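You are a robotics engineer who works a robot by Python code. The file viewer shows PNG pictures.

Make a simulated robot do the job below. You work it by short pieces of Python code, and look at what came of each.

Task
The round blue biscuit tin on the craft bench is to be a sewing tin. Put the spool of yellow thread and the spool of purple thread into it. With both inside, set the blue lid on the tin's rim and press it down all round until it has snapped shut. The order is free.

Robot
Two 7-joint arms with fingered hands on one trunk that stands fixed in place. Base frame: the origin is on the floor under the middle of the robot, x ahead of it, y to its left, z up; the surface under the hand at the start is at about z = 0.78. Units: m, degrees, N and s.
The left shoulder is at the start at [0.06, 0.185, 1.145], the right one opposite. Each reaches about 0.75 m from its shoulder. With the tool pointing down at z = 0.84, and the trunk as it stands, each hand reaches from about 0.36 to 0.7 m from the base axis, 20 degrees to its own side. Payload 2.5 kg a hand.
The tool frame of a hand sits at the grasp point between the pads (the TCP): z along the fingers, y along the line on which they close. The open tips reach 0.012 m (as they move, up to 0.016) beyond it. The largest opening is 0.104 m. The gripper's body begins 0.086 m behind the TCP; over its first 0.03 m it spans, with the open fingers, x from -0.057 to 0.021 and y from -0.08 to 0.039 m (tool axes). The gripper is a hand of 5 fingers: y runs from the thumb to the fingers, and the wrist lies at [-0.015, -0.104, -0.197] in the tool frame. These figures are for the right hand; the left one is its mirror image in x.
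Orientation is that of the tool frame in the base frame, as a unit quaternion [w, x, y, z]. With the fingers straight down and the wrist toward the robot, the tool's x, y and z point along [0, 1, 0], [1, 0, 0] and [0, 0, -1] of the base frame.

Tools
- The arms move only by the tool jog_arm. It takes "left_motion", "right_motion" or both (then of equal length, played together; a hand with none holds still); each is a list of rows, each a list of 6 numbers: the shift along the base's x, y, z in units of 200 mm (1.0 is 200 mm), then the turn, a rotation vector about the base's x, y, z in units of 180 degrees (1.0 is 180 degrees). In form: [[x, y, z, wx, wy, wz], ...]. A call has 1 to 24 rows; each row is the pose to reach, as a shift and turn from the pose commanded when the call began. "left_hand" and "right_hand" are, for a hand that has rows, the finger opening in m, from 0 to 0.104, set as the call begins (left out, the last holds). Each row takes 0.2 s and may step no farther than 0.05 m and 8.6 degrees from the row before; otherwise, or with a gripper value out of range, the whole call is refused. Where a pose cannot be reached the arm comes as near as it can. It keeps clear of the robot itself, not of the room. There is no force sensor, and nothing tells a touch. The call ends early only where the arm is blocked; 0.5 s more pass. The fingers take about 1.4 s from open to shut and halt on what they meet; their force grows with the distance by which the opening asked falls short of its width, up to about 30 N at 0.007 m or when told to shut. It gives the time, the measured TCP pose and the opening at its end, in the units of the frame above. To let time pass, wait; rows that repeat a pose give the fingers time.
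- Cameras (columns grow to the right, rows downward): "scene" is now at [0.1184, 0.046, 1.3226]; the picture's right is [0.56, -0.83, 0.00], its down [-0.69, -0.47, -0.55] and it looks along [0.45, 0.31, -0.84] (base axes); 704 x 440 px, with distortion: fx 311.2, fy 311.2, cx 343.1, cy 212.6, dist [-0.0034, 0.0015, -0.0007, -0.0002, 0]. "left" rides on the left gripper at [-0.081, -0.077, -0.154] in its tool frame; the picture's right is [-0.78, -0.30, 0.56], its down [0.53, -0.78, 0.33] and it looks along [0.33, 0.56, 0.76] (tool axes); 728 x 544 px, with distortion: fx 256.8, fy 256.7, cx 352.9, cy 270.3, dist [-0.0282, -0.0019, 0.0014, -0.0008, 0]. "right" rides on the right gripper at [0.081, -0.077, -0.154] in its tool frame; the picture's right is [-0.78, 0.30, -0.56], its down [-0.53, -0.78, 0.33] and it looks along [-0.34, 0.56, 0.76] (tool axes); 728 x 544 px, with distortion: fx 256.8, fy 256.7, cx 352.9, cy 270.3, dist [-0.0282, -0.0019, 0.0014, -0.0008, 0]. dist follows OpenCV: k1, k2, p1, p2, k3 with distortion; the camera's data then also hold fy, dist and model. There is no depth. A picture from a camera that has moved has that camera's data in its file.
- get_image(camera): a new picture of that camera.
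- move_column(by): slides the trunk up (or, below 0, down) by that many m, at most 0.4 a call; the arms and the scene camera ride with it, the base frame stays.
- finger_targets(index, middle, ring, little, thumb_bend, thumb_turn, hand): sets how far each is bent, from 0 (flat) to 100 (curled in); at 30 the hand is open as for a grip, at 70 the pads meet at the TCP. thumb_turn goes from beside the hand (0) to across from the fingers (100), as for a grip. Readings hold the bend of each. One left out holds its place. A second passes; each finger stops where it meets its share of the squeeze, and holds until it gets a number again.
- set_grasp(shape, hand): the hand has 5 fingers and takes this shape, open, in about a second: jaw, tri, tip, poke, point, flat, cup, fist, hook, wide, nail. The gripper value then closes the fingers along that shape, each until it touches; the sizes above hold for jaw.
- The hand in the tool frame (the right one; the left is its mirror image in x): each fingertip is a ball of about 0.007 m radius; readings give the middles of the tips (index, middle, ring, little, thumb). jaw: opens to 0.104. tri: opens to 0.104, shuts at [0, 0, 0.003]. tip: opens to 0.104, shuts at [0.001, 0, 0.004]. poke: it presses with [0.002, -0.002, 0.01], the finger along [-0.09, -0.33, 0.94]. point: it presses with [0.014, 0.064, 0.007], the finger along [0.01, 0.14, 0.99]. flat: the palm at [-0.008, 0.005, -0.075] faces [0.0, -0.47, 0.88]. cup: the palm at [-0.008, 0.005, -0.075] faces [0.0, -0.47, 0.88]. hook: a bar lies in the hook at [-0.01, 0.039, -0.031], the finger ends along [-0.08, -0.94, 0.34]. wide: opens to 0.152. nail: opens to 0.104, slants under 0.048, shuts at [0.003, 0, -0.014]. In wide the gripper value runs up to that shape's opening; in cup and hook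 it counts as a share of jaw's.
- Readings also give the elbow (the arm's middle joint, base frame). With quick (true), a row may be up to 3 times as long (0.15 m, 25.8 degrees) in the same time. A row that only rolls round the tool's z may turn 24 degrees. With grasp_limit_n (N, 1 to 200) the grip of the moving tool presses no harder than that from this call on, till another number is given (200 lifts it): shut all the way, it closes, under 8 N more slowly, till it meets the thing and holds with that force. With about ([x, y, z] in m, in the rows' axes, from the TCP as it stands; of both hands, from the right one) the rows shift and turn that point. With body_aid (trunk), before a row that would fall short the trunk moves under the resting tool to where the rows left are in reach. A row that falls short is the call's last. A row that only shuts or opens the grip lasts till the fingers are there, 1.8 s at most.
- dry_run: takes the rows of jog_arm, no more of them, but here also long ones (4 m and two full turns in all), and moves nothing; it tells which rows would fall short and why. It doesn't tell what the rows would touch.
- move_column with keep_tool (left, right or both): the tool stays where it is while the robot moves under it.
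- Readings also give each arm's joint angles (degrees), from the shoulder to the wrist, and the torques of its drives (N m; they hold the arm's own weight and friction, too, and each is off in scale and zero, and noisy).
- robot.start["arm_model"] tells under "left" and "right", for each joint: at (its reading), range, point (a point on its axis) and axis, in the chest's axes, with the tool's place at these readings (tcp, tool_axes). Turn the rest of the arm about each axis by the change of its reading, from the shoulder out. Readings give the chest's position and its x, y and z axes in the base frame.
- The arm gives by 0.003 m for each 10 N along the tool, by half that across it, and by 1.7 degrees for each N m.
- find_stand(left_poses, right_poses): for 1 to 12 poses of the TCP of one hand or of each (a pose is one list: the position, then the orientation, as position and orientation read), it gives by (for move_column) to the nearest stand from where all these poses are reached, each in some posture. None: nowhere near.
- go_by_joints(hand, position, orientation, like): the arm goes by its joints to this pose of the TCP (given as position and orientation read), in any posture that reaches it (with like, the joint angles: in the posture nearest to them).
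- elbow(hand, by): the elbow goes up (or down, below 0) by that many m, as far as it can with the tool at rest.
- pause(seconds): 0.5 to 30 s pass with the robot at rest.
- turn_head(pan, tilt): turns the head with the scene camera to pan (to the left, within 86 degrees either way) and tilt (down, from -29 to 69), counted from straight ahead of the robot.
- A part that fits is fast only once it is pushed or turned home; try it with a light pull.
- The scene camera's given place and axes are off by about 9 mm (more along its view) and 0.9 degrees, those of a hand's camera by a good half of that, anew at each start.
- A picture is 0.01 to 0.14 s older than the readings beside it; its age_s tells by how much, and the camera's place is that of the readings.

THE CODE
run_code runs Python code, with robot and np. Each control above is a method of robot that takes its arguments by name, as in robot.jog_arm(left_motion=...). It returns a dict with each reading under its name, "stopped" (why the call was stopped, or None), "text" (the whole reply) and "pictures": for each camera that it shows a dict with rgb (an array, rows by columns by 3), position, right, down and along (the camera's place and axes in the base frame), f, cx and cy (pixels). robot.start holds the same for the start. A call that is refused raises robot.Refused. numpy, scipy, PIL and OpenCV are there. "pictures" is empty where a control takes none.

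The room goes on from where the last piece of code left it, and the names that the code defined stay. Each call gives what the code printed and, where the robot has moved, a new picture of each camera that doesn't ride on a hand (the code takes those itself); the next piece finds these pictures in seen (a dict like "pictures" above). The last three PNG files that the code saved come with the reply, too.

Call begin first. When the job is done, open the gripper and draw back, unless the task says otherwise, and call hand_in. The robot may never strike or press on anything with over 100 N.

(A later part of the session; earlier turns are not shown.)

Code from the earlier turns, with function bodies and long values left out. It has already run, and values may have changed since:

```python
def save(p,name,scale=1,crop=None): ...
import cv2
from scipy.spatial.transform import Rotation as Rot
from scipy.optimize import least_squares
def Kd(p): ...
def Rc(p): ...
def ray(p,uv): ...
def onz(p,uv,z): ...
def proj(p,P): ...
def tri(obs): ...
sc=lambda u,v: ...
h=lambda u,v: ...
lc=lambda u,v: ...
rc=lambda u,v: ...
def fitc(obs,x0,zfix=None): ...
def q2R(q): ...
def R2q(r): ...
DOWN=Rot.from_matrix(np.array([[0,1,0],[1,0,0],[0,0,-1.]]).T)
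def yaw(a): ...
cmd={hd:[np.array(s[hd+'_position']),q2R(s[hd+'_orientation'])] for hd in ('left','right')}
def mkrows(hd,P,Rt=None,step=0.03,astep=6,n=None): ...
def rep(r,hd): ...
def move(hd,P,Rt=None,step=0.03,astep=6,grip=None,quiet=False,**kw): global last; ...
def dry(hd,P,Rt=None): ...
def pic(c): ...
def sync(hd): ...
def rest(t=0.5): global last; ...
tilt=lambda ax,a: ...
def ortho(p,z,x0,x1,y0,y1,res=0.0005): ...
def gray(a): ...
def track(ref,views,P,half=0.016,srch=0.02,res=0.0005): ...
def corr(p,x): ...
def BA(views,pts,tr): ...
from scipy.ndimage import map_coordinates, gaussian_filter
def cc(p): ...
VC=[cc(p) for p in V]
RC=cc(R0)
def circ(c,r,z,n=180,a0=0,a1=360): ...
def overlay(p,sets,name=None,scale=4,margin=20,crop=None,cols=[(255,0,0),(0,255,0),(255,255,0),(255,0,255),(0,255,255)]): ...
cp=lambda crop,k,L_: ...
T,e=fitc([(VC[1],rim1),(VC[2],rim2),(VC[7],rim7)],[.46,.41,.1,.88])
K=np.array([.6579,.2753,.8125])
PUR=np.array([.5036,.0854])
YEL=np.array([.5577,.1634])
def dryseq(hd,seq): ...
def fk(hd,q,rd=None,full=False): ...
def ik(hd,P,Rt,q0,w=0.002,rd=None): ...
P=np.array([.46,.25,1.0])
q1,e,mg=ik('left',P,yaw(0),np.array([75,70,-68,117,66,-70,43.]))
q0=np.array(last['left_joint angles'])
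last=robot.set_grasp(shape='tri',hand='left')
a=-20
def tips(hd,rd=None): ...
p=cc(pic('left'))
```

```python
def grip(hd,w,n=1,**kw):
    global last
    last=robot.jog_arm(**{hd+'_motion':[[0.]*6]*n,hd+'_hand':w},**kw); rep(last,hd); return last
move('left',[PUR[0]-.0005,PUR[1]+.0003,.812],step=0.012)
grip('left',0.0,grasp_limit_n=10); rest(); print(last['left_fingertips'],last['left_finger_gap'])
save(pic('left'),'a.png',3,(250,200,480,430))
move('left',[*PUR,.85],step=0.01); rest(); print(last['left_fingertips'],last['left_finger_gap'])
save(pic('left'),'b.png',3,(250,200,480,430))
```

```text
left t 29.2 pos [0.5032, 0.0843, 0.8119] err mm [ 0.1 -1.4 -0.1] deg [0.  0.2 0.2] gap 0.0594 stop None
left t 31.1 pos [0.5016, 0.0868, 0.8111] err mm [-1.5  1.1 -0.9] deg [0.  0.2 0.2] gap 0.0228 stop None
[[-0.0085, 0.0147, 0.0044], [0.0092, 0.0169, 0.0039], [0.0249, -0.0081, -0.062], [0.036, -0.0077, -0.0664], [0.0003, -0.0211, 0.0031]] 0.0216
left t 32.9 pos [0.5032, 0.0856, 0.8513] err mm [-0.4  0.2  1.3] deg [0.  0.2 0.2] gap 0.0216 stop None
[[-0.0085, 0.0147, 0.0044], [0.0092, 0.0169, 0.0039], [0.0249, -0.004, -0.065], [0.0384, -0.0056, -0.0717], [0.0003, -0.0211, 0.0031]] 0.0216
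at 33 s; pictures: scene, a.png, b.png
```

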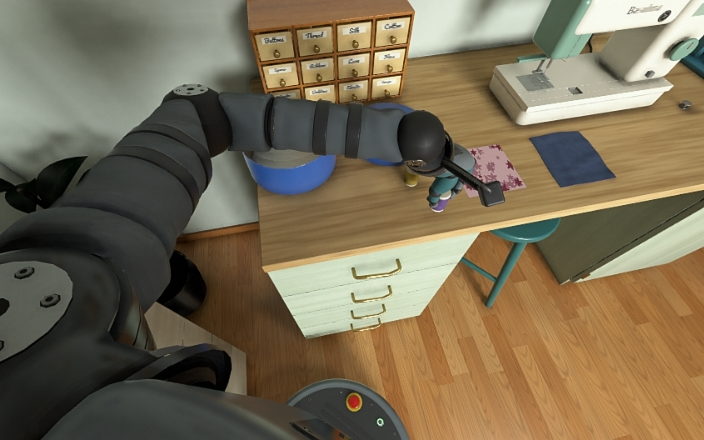

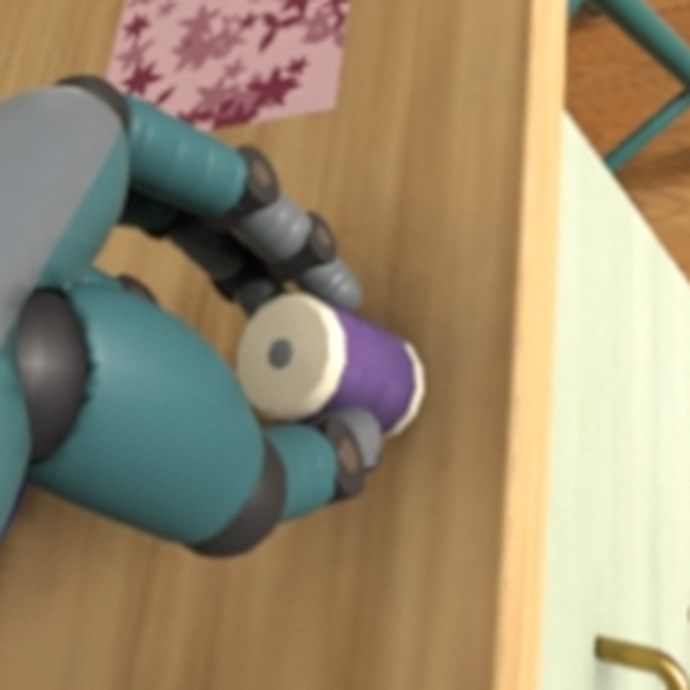

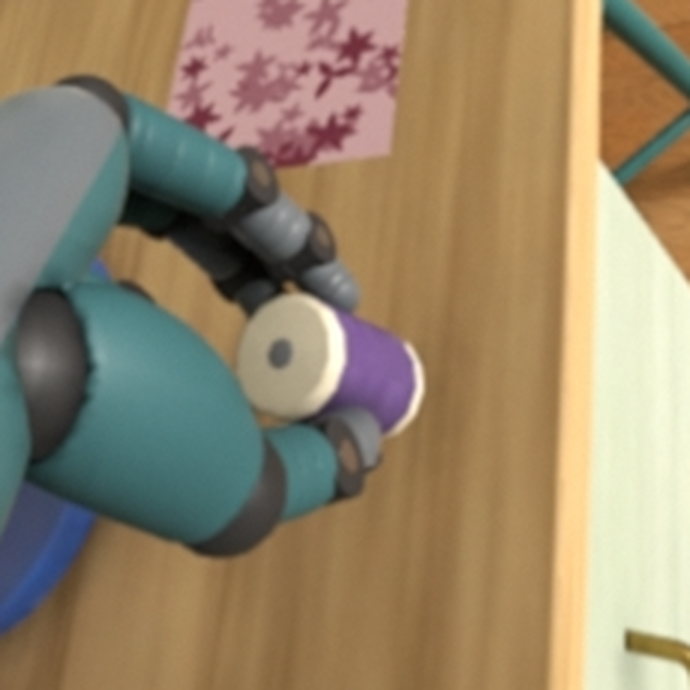

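```python
TC=T[:2].copy()
move('left',[*PUR,.94],step=0.02)
PP=TC+[0,-.036]
move('left',[*PP,.94],yaw(0),step=0.025); print(last['left_joint angles'])
move('left',[*PP,.86],step=0.015); rest()
p=cc(pic('left')); overlay(p,[circ(T,T[2],T[3],90),circ(T,T[2],.781,90)],'o0.png',scale=3)
```

```text
left t 34.8 pos [0.5019, 0.0868, 0.9405] err mm [-1.7  1.4  0.5] deg [0.  0.2 0.2] gap 0.0216 stop None
left t 38.3 pos [0.4665, 0.3781, 0.9402] err mm [-1.  -0.6  0.2] deg [ 0.2  0.2 -0.2] gap 0.0198 stop None
[73.8, 83.4, -73.8, 101.1, 75.5, -55.3, 21.2]
left t 39.9 pos [0.4685, 0.3776, 0.8596] err mm [ 1.  -1.1 -0.4] deg [ 0.1  0.1 -0.2] gap 0.0189 stop None
o0.png crop (219, 208, 491, 515) scale 3
at 40 s; pictures: scene, o0.png
```

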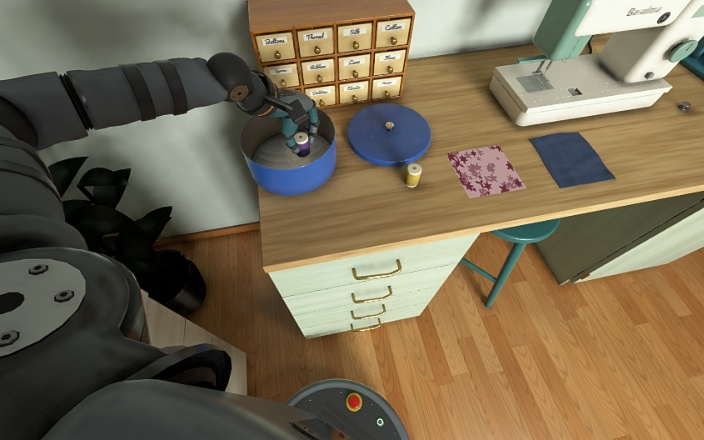

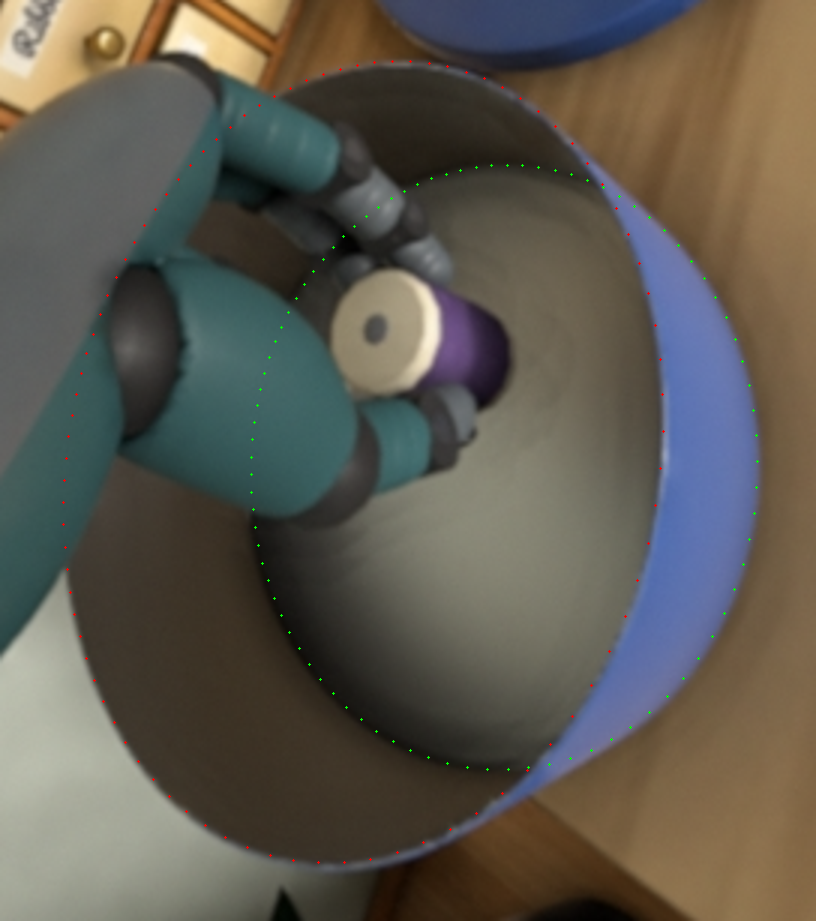

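```python
print(last['left_fingertips'])
move('left',[*PP,.825],step=0.012); move('left',[*PP,.8125],step=0.004)
save(pic('left'),'a.png',3,(250,200,480,430))
grip('left',0.045); rest(); save(pic('left'),'b.png',3,(250,200,480,430))
```

```text
[[-0.0084, 0.0151, 0.0039], [0.0075, 0.0176, 0.0044], [0.0249, -0.004, -0.065], [0.0384, -0.0056, -0.0717], [0.0003, -0.0211, 0.0031]]
left t 41.4 pos [0.4679, 0.3792, 0.8244] err mm [ 0.4  0.5 -0.6] deg [ 0.1  0.1 -0.2] gap 0.0188 stop None
left t 42.5 pos [0.4683, 0.3791, 0.8153] err mm [0.8 0.4 2.8] deg [ 0.1 -0.1  0. ] gap 0.0197 stop None
left t 44.2 pos [0.4683, 0.3786, 0.8122] err mm [ 0.8 -0.1 -0.3] deg [-0.1  0.1 -0.2] gap 0.0447 stop None
at 45 s; pictures: scene, a.png, b.png
```

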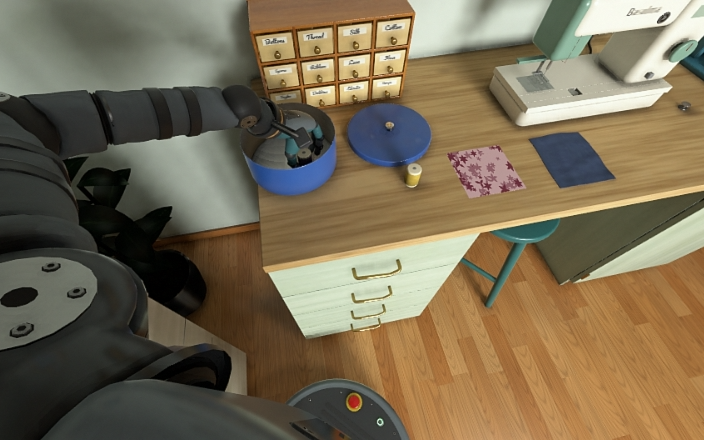

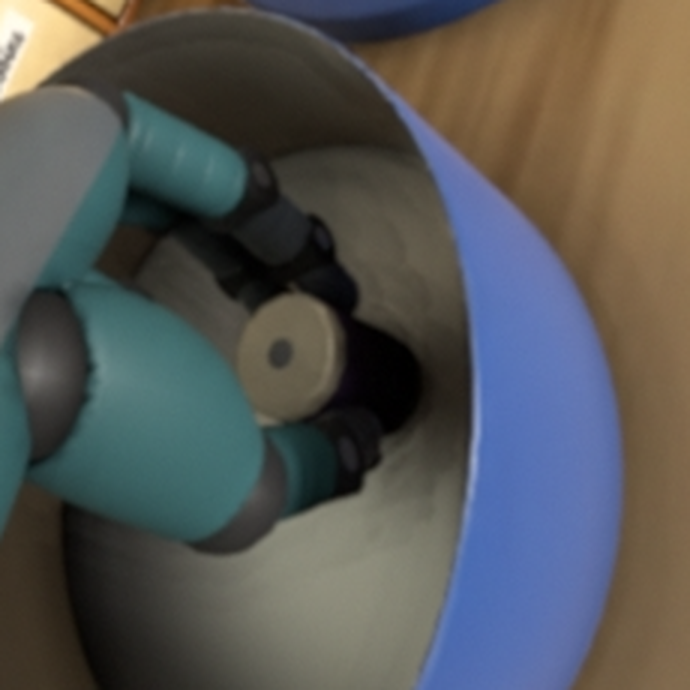

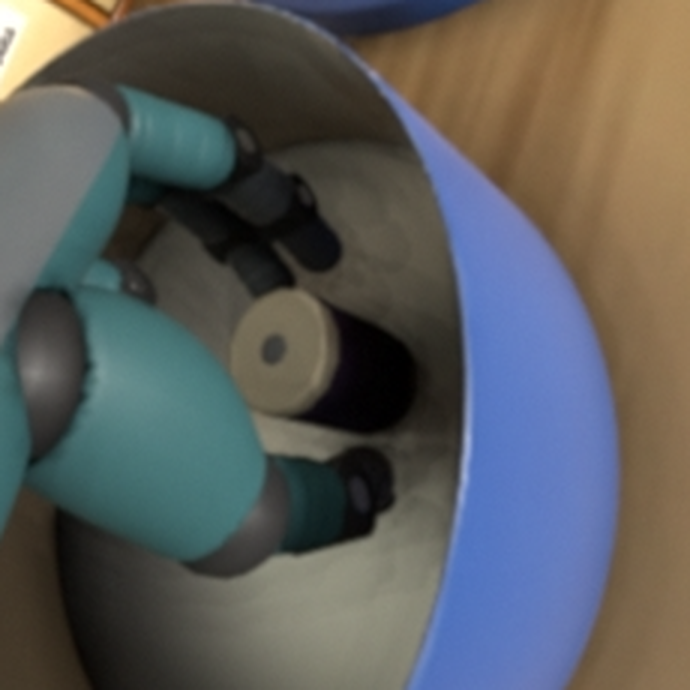

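```python
move('left',[*PP,.85],step=0.012); move('left',[*PP,.93],step=0.025)
rest(); p=cc(pic('left')); VC.append(p); overlay(p,[circ(T,T[2],T[3],90)],'a.png',scale=3)
move('left',[*YEL,.92],yaw(-15),grip=0.055)
move('left',[*YEL,.86],step=0.015); rest(); rep(last,'left')
p=cc(pic('left')); VC.append(p); overlay(p,[circ(YEL,.014,.826,30),tips('left')[[0,1,4]]],'o0.png',scale=4,margin=70)
```

```text
left t 46.5 pos [0.4691, 0.3778, 0.8503] err mm [ 1.6 -0.9  0.3] deg [-0.1  0.1 -0.2] gap 0.0447 stop None
left t 47.7 pos [0.4681, 0.3783, 0.9273] err mm [ 0.6 -0.4 -2.7] deg [ 0.1  0.1 -0.2] gap 0.0447 stop None
a.png crop (273, 238, 488, 490) scale 3
left t 50.4 pos [0.5581, 0.162, 0.9207] err mm [ 0.4 -1.4  0.7] deg [-0.2  0.1  0.2] gap 0.0541 stop None
left t 52.4 pos [0.5578, 0.1641, 0.8616] err mm [0.1 0.7 1.6] deg [-0.2  0.1  0.2] gap 0.0541 stop None
left t 52.9 pos [0.5579, 0.1642, 0.8617] err mm [0.2 0.8 1.7] deg [-0.2  0.1  0.2] gap 0.0541 stop None
o0.png crop (265, 208, 461, 436) scale 4
at 53 s; pictures: scene, a.png, o0.png
```

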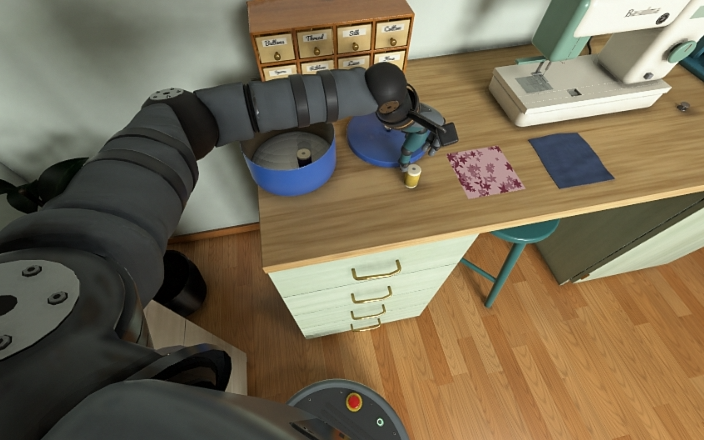

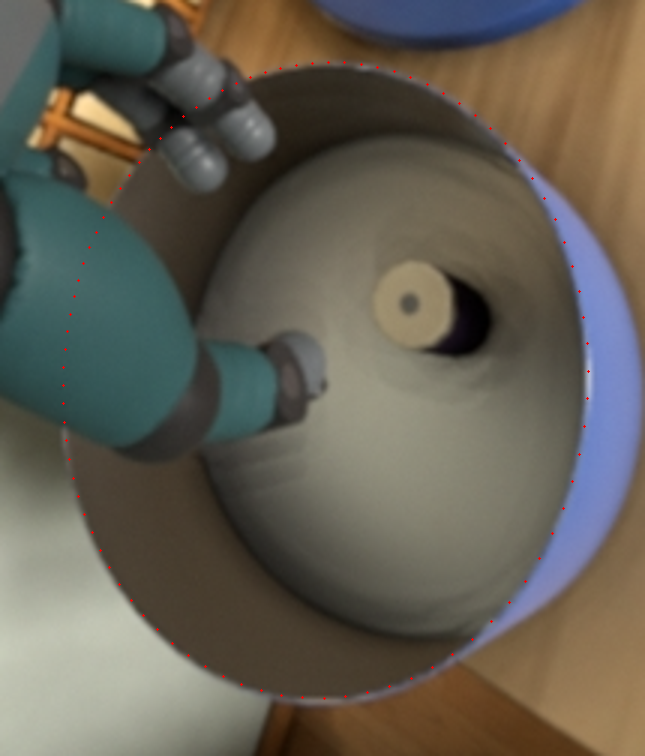

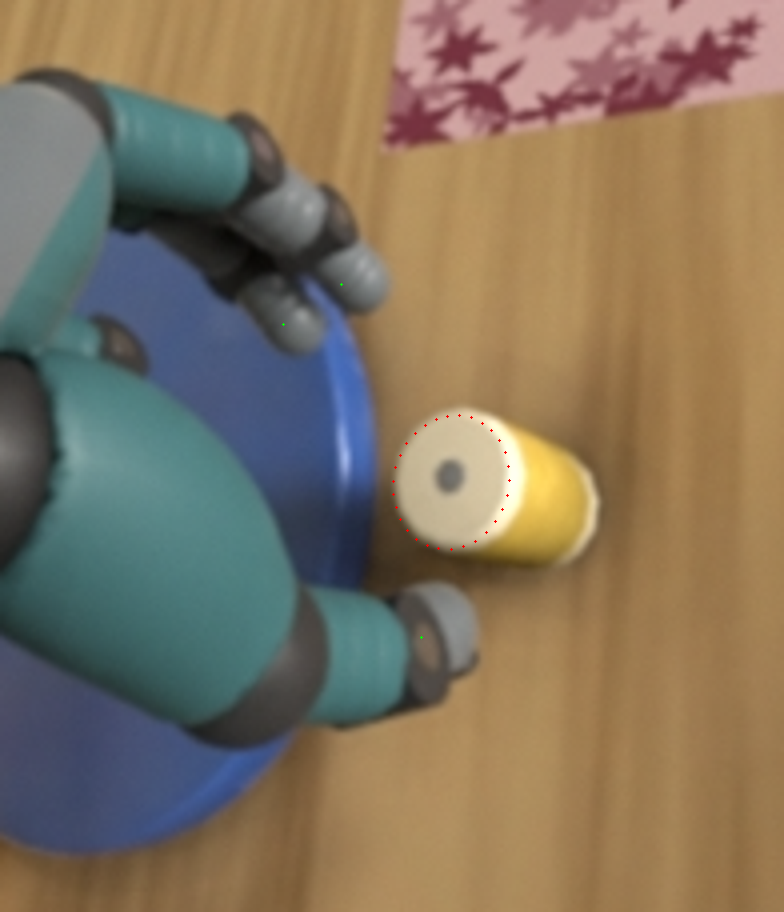

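```python
move('left',[*YEL,.812],step=0.012)
grip('left',0.0,grasp_limit_n=10); rest(); rep(last,'left'); zY=last['left_position'][2]; print(last['left_fingertips'])
save(pic('left'),'a.png',3,(250,200,480,430))
move('left',[*YEL,.85],step=0.01); rest(); print(last['left_fingertips'],last['left_finger_gap'])
save(pic('left'),'b.png',3,(250,200,480,430))
```

```text
left t 54.2 pos [0.5583, 0.1638, 0.8119] err mm [ 0.6  0.4 -0.1] deg [-0.2  0.1  0.1] gap 0.0541 stop None
left t 55.9 pos [0.5583, 0.165, 0.8123] err mm [0.6 1.6 0.3] deg [-0.2  0.1  0.2] gap 0.0213 stop None
left t 56.4 pos [0.5582, 0.1649, 0.8123] err mm [0.5 1.5 0.3] deg [-0.2  0.1  0.2] gap 0.0205 stop None
[[-0.0101, 0.0157, 0.004], [0.0093, 0.0179, 0.0042], [0.0243, -0.007, -0.0621], [0.0364, -0.0078, -0.0671], [0.0001, -0.0199, 0.0036]]
left t 57.7 pos [0.5565, 0.1636, 0.8507] err mm [-1.2  0.2  0.7] deg [-0.2  0.1  0.2] gap 0.0205 stop None
[[-0.0101, 0.0157, 0.004], [0.0093, 0.0179, 0.0042], [0.025, -0.005, -0.0643], [0.037, -0.0061, -0.0698], [0.0001, -0.0199, 0.0036]] 0.0205
at 58 s; pictures: scene, a.png, b.png
```

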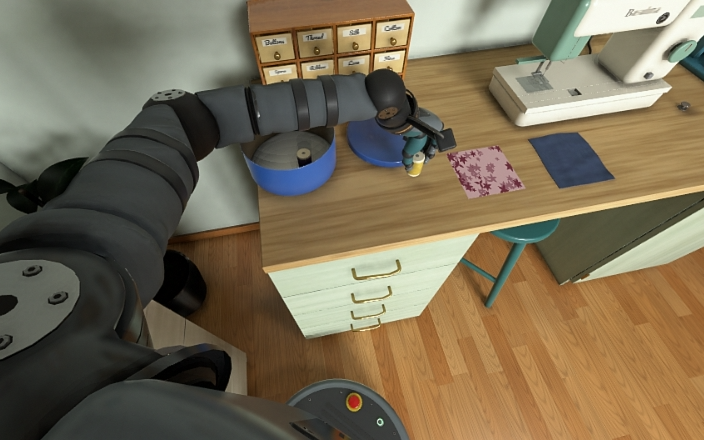

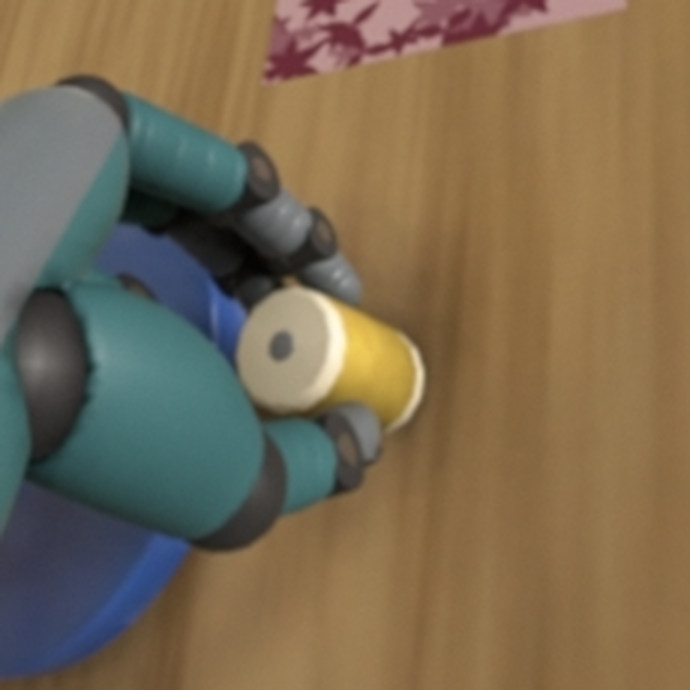

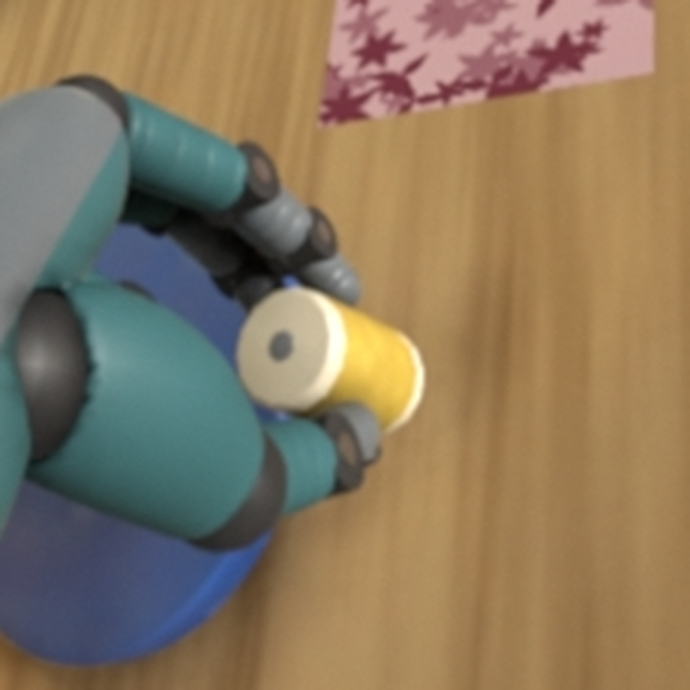

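```python
move('left',[*YEL,.94],step=0.02)
PY=TC+[0,.011]
move('left',[*PY,.94],yaw(0),step=0.025)
move('left',[*PY,.86],step=0.015); move('left',[*PY,.828],step=0.01); rest()
p=cc(pic('left')); overlay(p,[circ(T,T[2],T[3],90)],'o0.png',scale=3)
```

```text
left t 60.3 pos [0.5582, 0.1638, 0.938] err mm [ 0.5  0.4 -2. ] deg [-0.2  0.1  0.2] gap 0.0205 stop None
left t 63.2 pos [0.4669, 0.4284, 0.9389] err mm [-0.6  2.7 -1.1] deg [ 0.1 -0.1  0.3] gap 0.0217 stop None
left t 65.5 pos [0.4676, 0.4265, 0.8611] err mm [0.1 0.8 1.1] deg [0.1 0.1 0.3] gap 0.0217 stop None
left t 66.7 pos [0.4673, 0.4262, 0.8282] err mm [-0.2  0.5  0.2] deg [0.1 0.1 0.2] gap 0.021 stop None
o0.png crop (219, 146, 537, 517) scale 3
at 67 s; pictures: scene, o0.png
```

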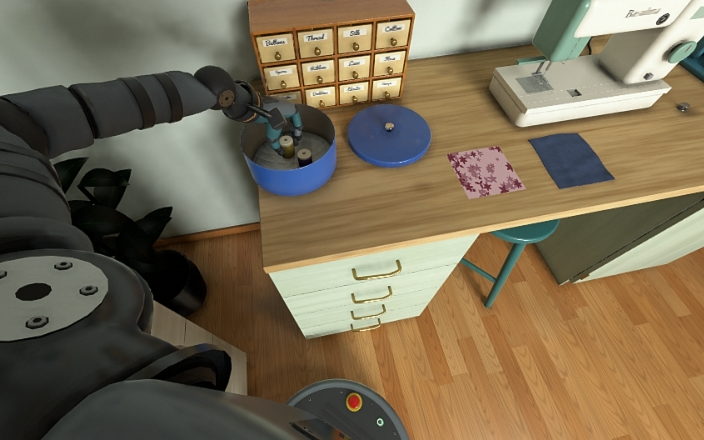

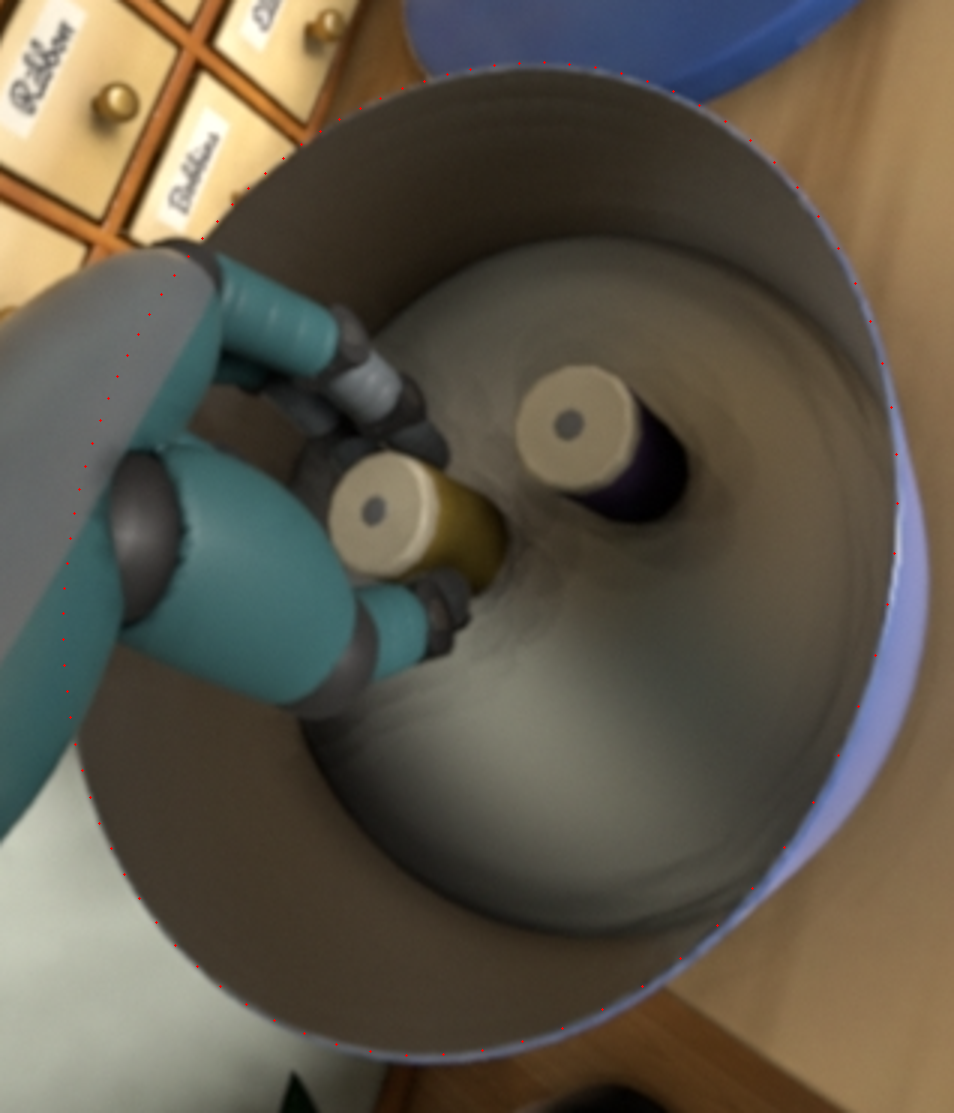

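```python
TV=[p]
move('left',[*PY,.815],step=0.004)
grip('left',0.045); rest()
move('left',[*PY,.85],step=0.012); rest(); TV.append(cc(pic('left')))
move('left',[*PY,.93],step=0.025); rest(); p=cc(pic('left')); TV.append(p); overlay(p,[circ(T,T[2],T[3],90)],'o0.png',scale=3)
move('left',[.60,.28,.92],yaw(0)); rest(); LV=[cc(pic('left'))]; print(last['left_joint angles'])
for a in (0,15,30):
    dryseq('left',[([*K[:2],.9],yaw(a)),([*K[:2],.86],yaw(a)),([*K[:2],.808],yaw(a)),([*K[:2],.92],yaw(a)),([.4675,.4147,.92],yaw(a)),([.4675,.4147,.88],yaw(a))])
overlay(LV[0],[circ(K,.0995,.797,90),circ(K,.0995,.781,90)],'o1.png',scale=5)
```

```text
left t 68.3 pos [0.4679, 0.4275, 0.8157] err mm [0.4 1.8 0.7] deg [ 0.1 -0.1  0.2] gap 0.0211 stop None
left t 69.9 pos [0.4678, 0.4275, 0.8155] err mm [0.3 1.8 0.5] deg [0.1 0.1 0.2] gap 0.0451 stop None
left t 71.5 pos [0.4662, 0.426, 0.8506] err mm [-1.3  0.3  0.6] deg [0.1 0.1 0.2] gap 0.0452 stop None
left t 73.2 pos [0.4667, 0.4233, 0.9308] err mm [-0.8 -2.4  0.8] deg [0.2 0.  0.2] gap 0.0452 stop None
o0.png crop (303, 213, 547, 472) scale 3
left t 76.2 pos [0.6006, 0.2801, 0.9198] err mm [ 0.6  0.1 -0.2] deg [0.2 0.  0.2] gap 0.0452 stop None
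[71.8, 47.5, -65.7, 72.9, 60.1, -62.1, 25.2]
every row is in reach
every row is in reach
every row is in reach
o1.png crop (316, 202, 512, 402) scale 5
at 77 s; pictures: scene, o0.png, o1.png
```

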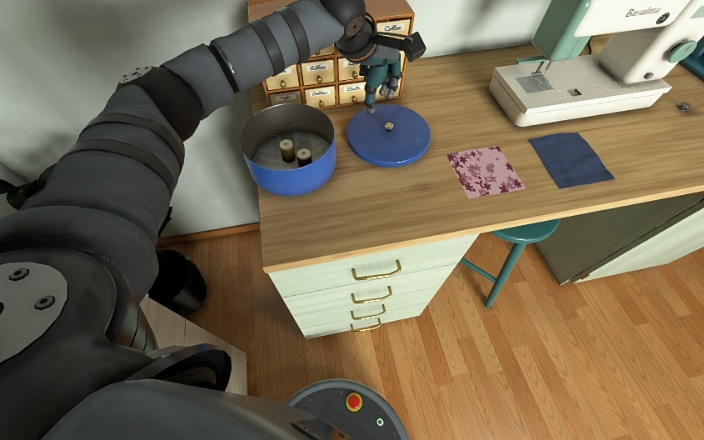

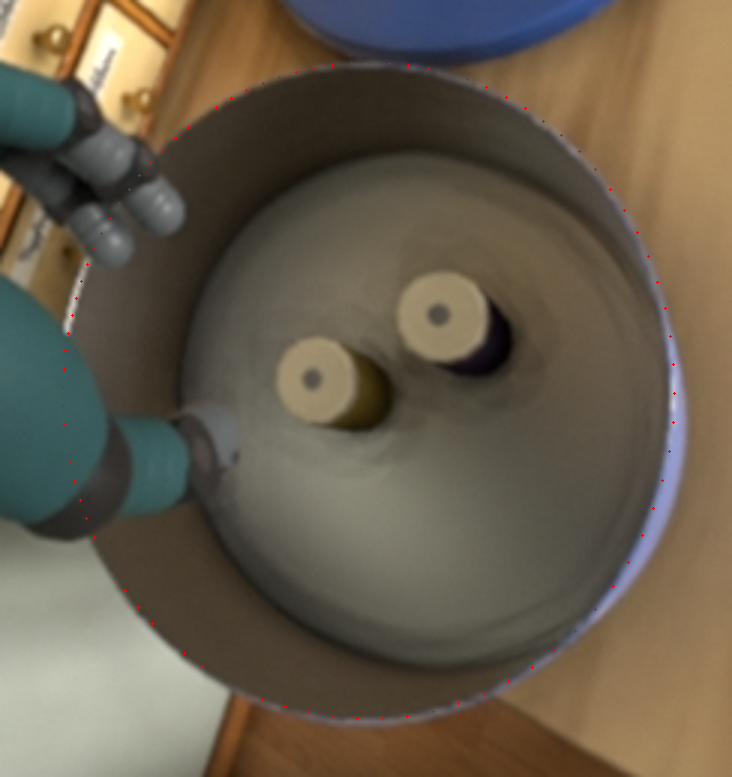

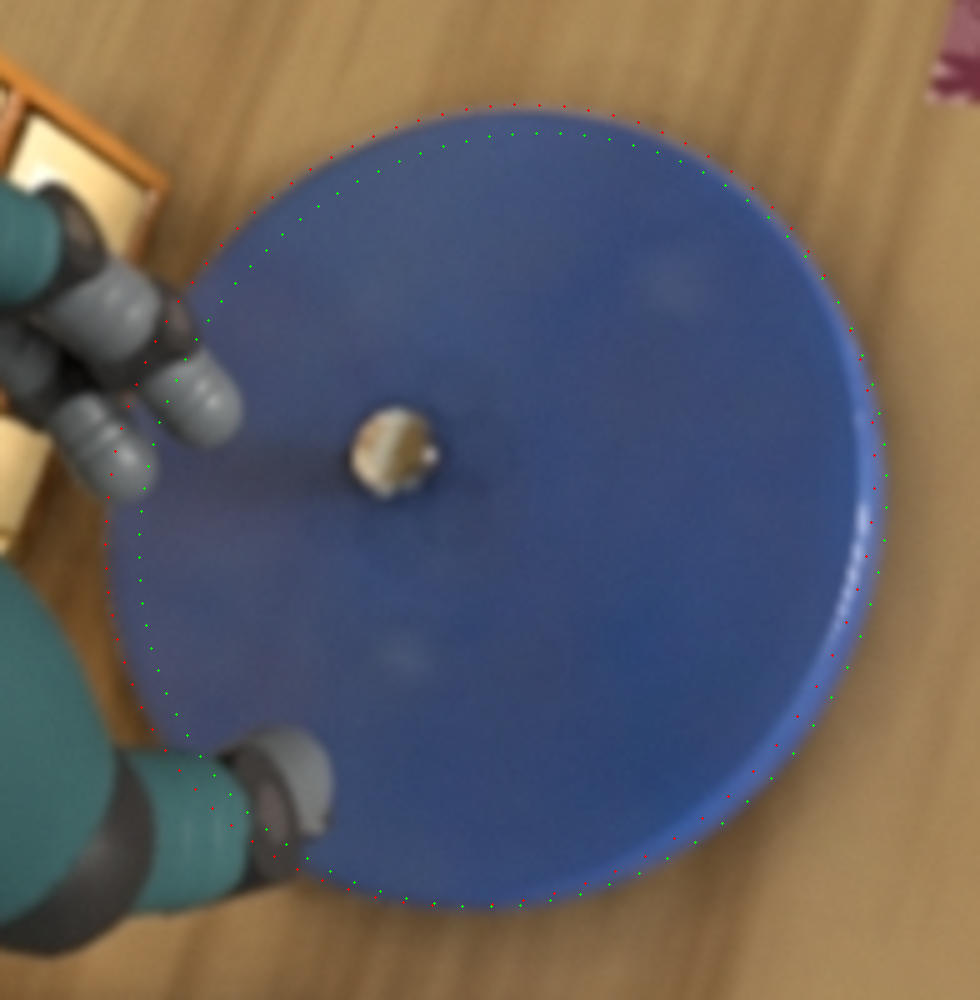

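```python
def blue(p):
    a=np.asarray(p['rgb']).astype(float); return (a[...,2]-a[...,0])
def cylpts(x,prof,n=120):
    # x: cx,cy,z0,tiltx,tilty ; prof: list of (r,dz)
    P=np.vstack([circ([0,0],r,dz,n) for r,dz in prof]); return Rot.from_rotvec([x[3],x[4],0]).apply(P)+np.array(x[:3])
def hull(p,P):
    uv=proj(p,P); from scipy.spatial import ConvexHull
    return uv[ConvexHull(uv).vertices]
def sil_edges(p,P,w=5,n=150,minc=25):
    H=hull(p,P); B=blue(p); Hc=np.vstack([H,H[:1]]); sl=np.r_[0,np.cumsum(np.linalg.norm(np.diff(Hc,axis=0),axis=1))]
    t=np.linspace(0,sl[-1],n,endpoint=False); f=lambda t:np.c_[np.interp(t%sl[-1],sl,Hc[:,0]),np.interp(t%sl[-1],sl,Hc[:,1])]
    Q=f(t); Tn=f(t+3)-f(t-3); Tn/=np.linalg.norm(Tn,axis=1)[:,None]; N=np.c_[Tn[:,1],-Tn[:,0]]
    if np.mean(np.sum(N*(Q-Q.mean(0)),1))<0: N=-N
    d=np.arange(-w,w+.01,.25); out=[]; A=np.asarray(p['rgb']).astype(float); hh,ww=B.shape
    for q,nn in zip(Q,N):
        xy=q+d[:,None]*nn
        if xy.min()<1 or xy[:,0].max()>ww-2 or xy[:,1].max()>hh-2: continue
        v=map_coordinates(B,[xy[:,1],xy[:,0]],order=1); G=map_coordinates(A[...,1],[xy[:,1],xy[:,0]],order=1); Bb=map_coordinates(A[...,2],[xy[:,1],xy[:,0]],order=1)
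        vi,vo=v[:4].mean(),v[-4:].mean()
        if vi<minc or (Bb-G)[:4].mean()<15 or vo>5 or vi-vo<40: continue
        mid=(vi+vo)/2; k=np.where((v[:-1]>=mid)&(v[1:]<mid))[0]
        if len(k)!=1: continue
        k=k[0]; out.append(q+nn*(d[k]+.25*(v[k]-mid)/(v[k]-v[k+1])))
    return np.array(out)
def sdist(H,E):
    a=H;b=np.roll(H,-1,0);t=b-a;t/=np.linalg.norm(t,axis=1)[:,None];N=np.c_[t[:,1],-t[:,0]]
    N*=np.sign(np.sum(N*(a-H.mean(0)),1))[:,None]
    return np.max(E@N.T-np.sum(N*a,1),axis=1)
lidprof=lambda r,hh:[(r,0),(r,hh-.002),(r-.0006,hh-.0006),(r-.002,hh)]
vs=[VC[i] for i in (0,1,2,3,6,7)]+LV+[RC]
x=np.array([.657,.274,.0995,.016])
for it in range(2):
    Es=[sil_edges(p,cylpts([x[0],x[1],.781,0,0],lidprof(x[2],x[3])),w=4) for p in vs]
    r=least_squares(lambda x:np.concatenate([sdist(hull(p,cylpts([x[0],x[1],.781,0,0],lidprof(x[2],x[3]))),E) for p,E in zip(vs,Es)]),x,loss='soft_l1',f_scale=.4,x_scale=.001,diff_step=1e-4); x=r.x
    print(x,[len(E) for E in Es],np.percentile(np.abs(r.fun),[50,90]))
LID=x.copy()
def side(hd_,t): return Rot.from_euler('z',hd_,degrees=True)*tilt([0,1,0],-t)*DOWN
for P,hd_,t in [([.48,.14,.88],55,55),([.46,.15,.88],65,55),([.44,.16,.88],75,55)]:
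    dry('right',P,side(hd_,t)); q,e,mg=ik('right',np.array(P),side(hd_,t),np.array(last['right_joint angles'])); print(q,e,mg,fk('right',q,full=True)[2][[3,5]])
```

```text
[0.6574 0.2741 0.0992 0.0171] [137, 150, 150, 101, 148, 148, 126, 140] [0.2394 0.7702]
[0.6574 0.2741 0.0991 0.0172] [138, 150, 150, 100, 148, 150, 126, 140] [0.2552 0.8018]
every row is in reach
right fingertips at the last pose, as now bent (base frame): [[0.494, 0.172, 0.927], [0.509, 0.163, 0.927], [0.521, 0.151, 0.929], [0.524, 0.128, 0.938], [0.46, 0.113, 0.831]]
[  31.862    17.1337  -60.9758   85.8365 -156.6001   -3.2467 -167.8412] 7.21014472981471e-05 4.1587822192017825 [[ 0.2073 -0.2501  0.929 ]
 [ 0.3652 -0.05    0.9075]]
every row is in reach
right fingertips at the last pose, as now bent (base frame): [[0.468, 0.184, 0.927], [0.484, 0.178, 0.927], [0.498, 0.168, 0.929], [0.505, 0.146, 0.938], [0.445, 0.12, 0.831]]
[  45.2623   21.2454  -78.3575   82.7146 -147.6492  -13.3757 -163.2199] 5.386271122668677e-05 8.78006194405674 [[ 0.2468 -0.2669  0.9681]
 [ 0.3799 -0.0571  0.9075]]
every row is in reach
right fingertips at the last pose, as now bent (base frame): [[0.442, 0.195, 0.927], [0.459, 0.192, 0.927], [0.475, 0.185, 0.929], [0.485, 0.165, 0.938], [0.43, 0.128, 0.831]]
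[  58.6547   20.1234  -96.4444   77.8867 -141.1964  -25.6651 -157.5881] 3.596061919635659e-05 14.411877966985429 [[ 0.2814 -0.2617  1.01  ]
 [ 0.3971 -0.0578  0.9075]]
at 77 s; pictures: scene
```

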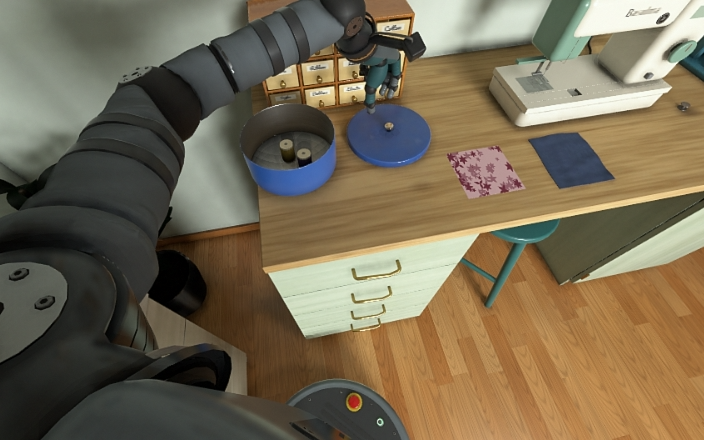

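```python
last=robot.set_grasp(shape='fist',hand='right'); sync('right')
move('right',[.43,.02,.96],side(65,55))
move('right',[.47,.15,.875],side(65,55),step=0.02); rest(); print(last['right_joint angles'])
p=cc(pic('right')); RS0=p; save(p,'a.png',1.5)
overlay(p,[circ(T,T[2],T[3],60),circ(T,T[2],.781,60),circ(LID,LID[2],.798,60)],'o0.png',scale=3)
```

```text
right t 82.3 pos [0.4287, 0.0189, 0.9589] err mm [-1.3 -1.1 -1.1] deg [0.2 0.1 0. ] gap 0.0 stop None
right t 84.6 pos [0.4683, 0.1505, 0.8741] err mm [-1.7  0.5 -0.9] deg [ 0.2 -0.  -0. ] gap 0.0 stop None
[43.7, 20.3, -76.0, 80.0, -158.7, -14.9, -153.8]
o0.png crop (112, 172, 423, 422) scale 3
at 85 s; pictures: scene, a.png, o0.png
```

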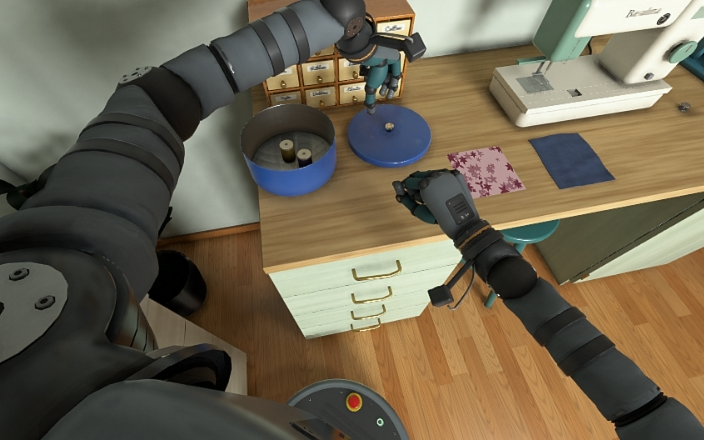

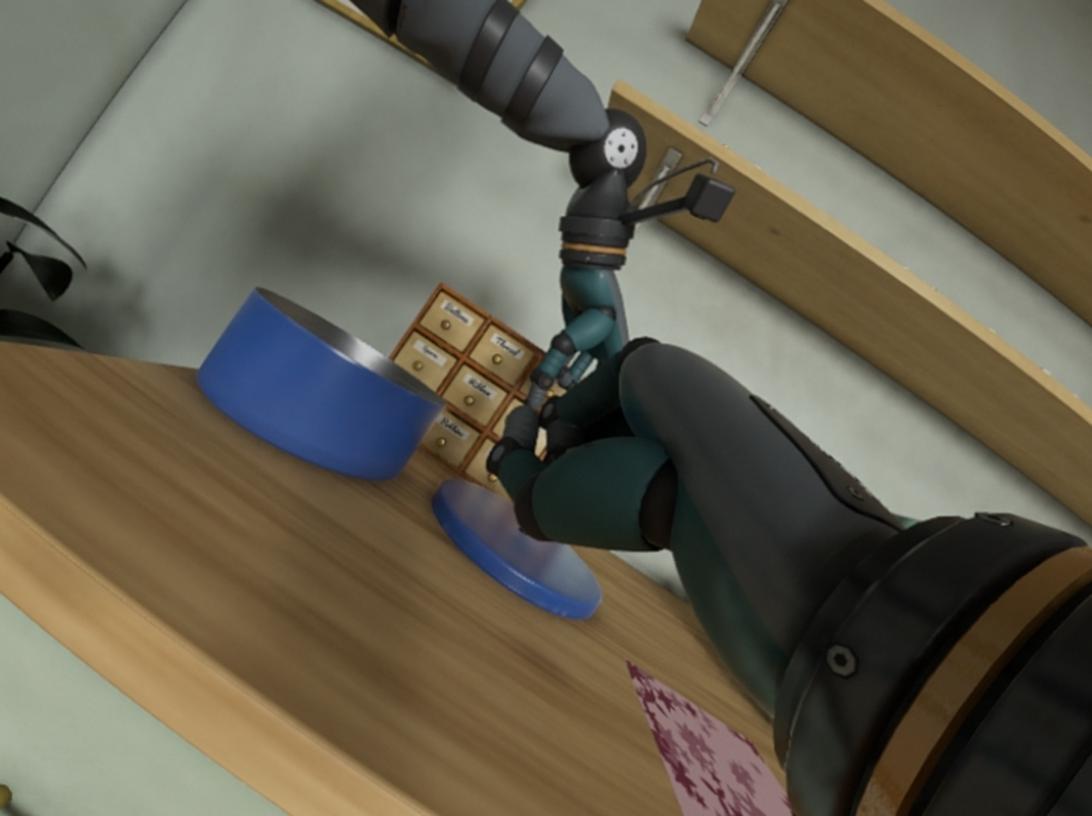

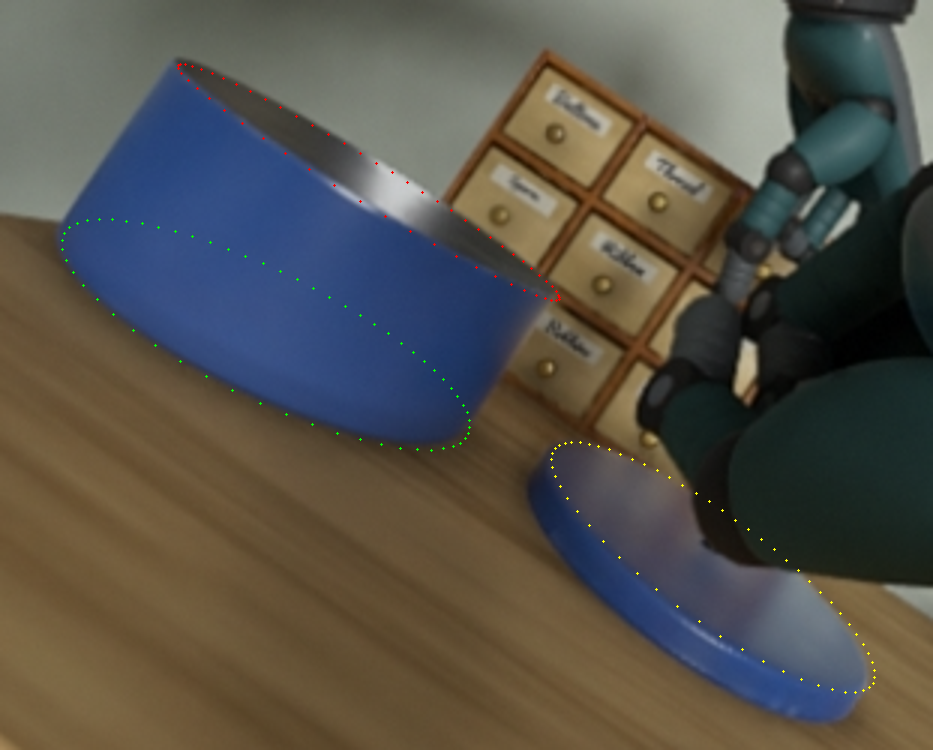

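```python
def virt(p,target,width=0.28,W=1100,Hh=600):
    o=np.array(p['position']); a=np.array(target)-o; d=np.linalg.norm(a); a/=d
    rt=np.cross(a,[0,0,1.]); rt/=np.linalg.norm(rt); dn=np.cross(a,rt); f=W*d/width
    U,Vv=np.meshgrid(np.arange(W)-W/2,np.arange(Hh)-Hh/2)
    P=o+a+U.reshape(-1,1)*rt/f+Vv.reshape(-1,1)*dn/f
    uv=proj(p,P).astype(np.float32).reshape(Hh,W,2)
    im=cv2.remap(np.asarray(p['rgb']).astype(np.uint8),uv[...,0],uv[...,1],cv2.INTER_CUBIC)
    return dict(rgb=im,position=o,right=rt,down=dn,along=a,f=f,cx=W/2,cy=Hh/2)
move('right',[.47,.135,.90],tilt([np.sin(np.radians(65)),-np.cos(np.radians(65)),0],6)*side(72,55),step=0.02); rest()
p=cc(pic('right')); RS1=p
save(virt(p,[*LID[:2],.81],.24),'a.png'); v=virt(p,[*LID[:2],.81],.06,800,600)
overlay(v,[np.array([[*LID[:2],z] for z in (.798,.803,.808,.813,.818)]),circ(LID,.01,.813,12)],'b.png',scale=1,crop=(0,0,800,600))
```

```text
right t 85.9 pos [0.4694, 0.1349, 0.8997] err mm [-0.6 -0.1 -0.3] deg [ 0.2 -0.1  0.1] gap 0.0 stop None
b.png crop (0, 0, 800, 600) scale 1
at 86 s; pictures: scene, a.png, b.png
```

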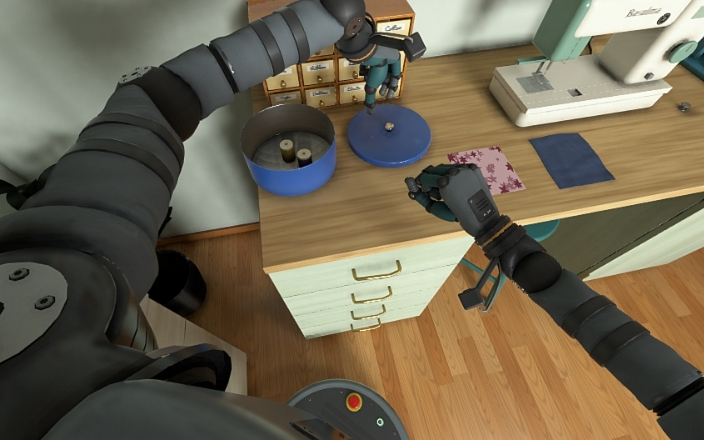

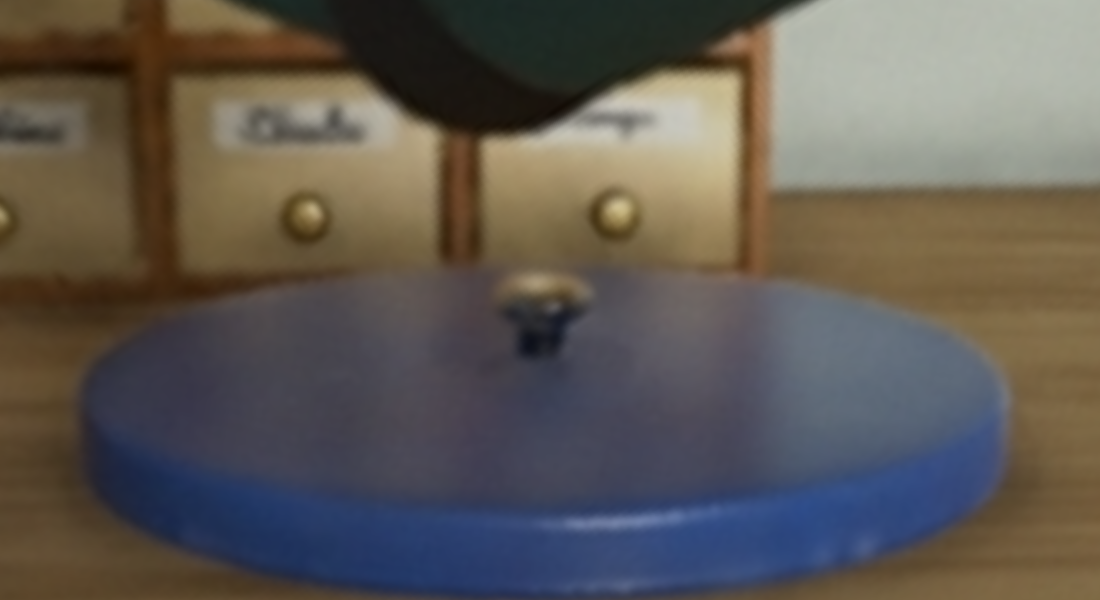

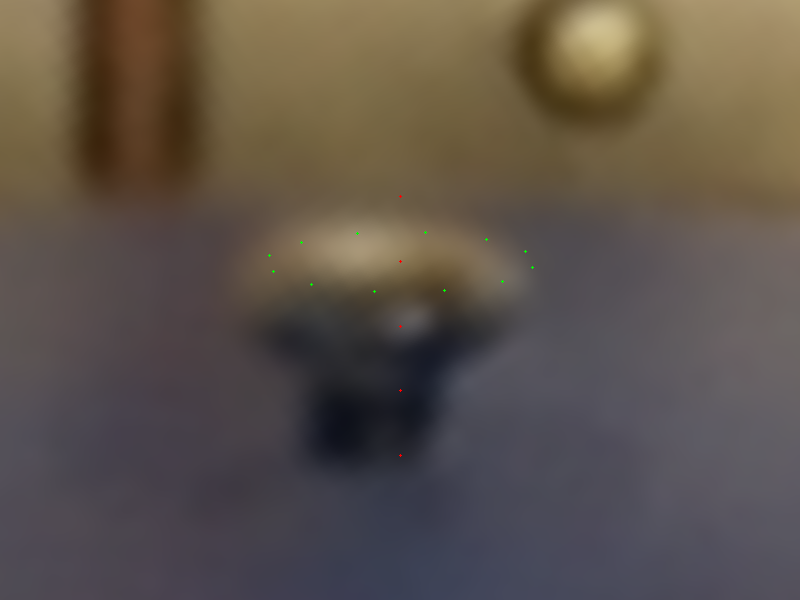

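```python
KL=LID[:2].copy()
move('left',[*KL,.87],yaw(15),step=0.02,grip=0.04)
move('left',[*KL,.825],step=0.012); rest(); rep(last,'left'); print(last['left_joint angles'])
def fix(hd,P,n=2,tol=0.0006):
    for i in range(n):
        e=np.array(P)-np.array(last[hd+'_position'])
        if np.abs(e).max()<tol: break
        move(hd,cmd[hd][0]+e*0.8,quiet=True); rest()
    print('at',last[hd+'_position'],'cmd',cmd[hd][0])
move('left',[*KL,.813],step=0.005); rest(); fix('left',[*KL,.8112]); print(tips('left'))
p=cc(pic('left')); overlay(p,[circ(KL,.011,.812,20),tips('left')[[0,1,4]]],'a.png',scale=6,margin=40)
save(virt(cc(pic('right')),[*KL,.81],.16),'b.png')
```

```text
left t 88.2 pos [0.6586, 0.2735, 0.869] err mm [ 1.2 -0.6 -1. ] deg [ 0.  -0.2  0.1] gap 0.0406 stop None
left t 90.1 pos [0.6571, 0.2748, 0.825] err mm [-0.3  0.7  0. ] deg [ 0.  -0.2  0.1] gap 0.0406 stop None
left t 90.6 pos [0.6571, 0.2749, 0.8251] err mm [-0.3  0.8  0.1] deg [ 0.  -0.2  0.1] gap 0.0406 stop None
[68.6, 26.0, -67.6, 38.6, 48.5, -49.8, 33.6]
left t 91.8 pos [0.658, 0.2739, 0.8118] err mm [ 0.6 -0.2 -1.2] deg [0.2 0.  0.1] gap 0.0406 stop None
at [0.6573, 0.2757, 0.8116] cmd [0.6572 0.2748 0.8123]
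[[0.6854 0.2743 0.8077]
 [0.6808 0.2908 0.8081]
 [0.6439 0.298  0.8666]
 [0.64   0.3083 0.8738]
 [0.6307 0.2684 0.8094]]
a.png crop (297, 246, 405, 394) scale 6
at 94 s; pictures: scene, a.png, b.png
```

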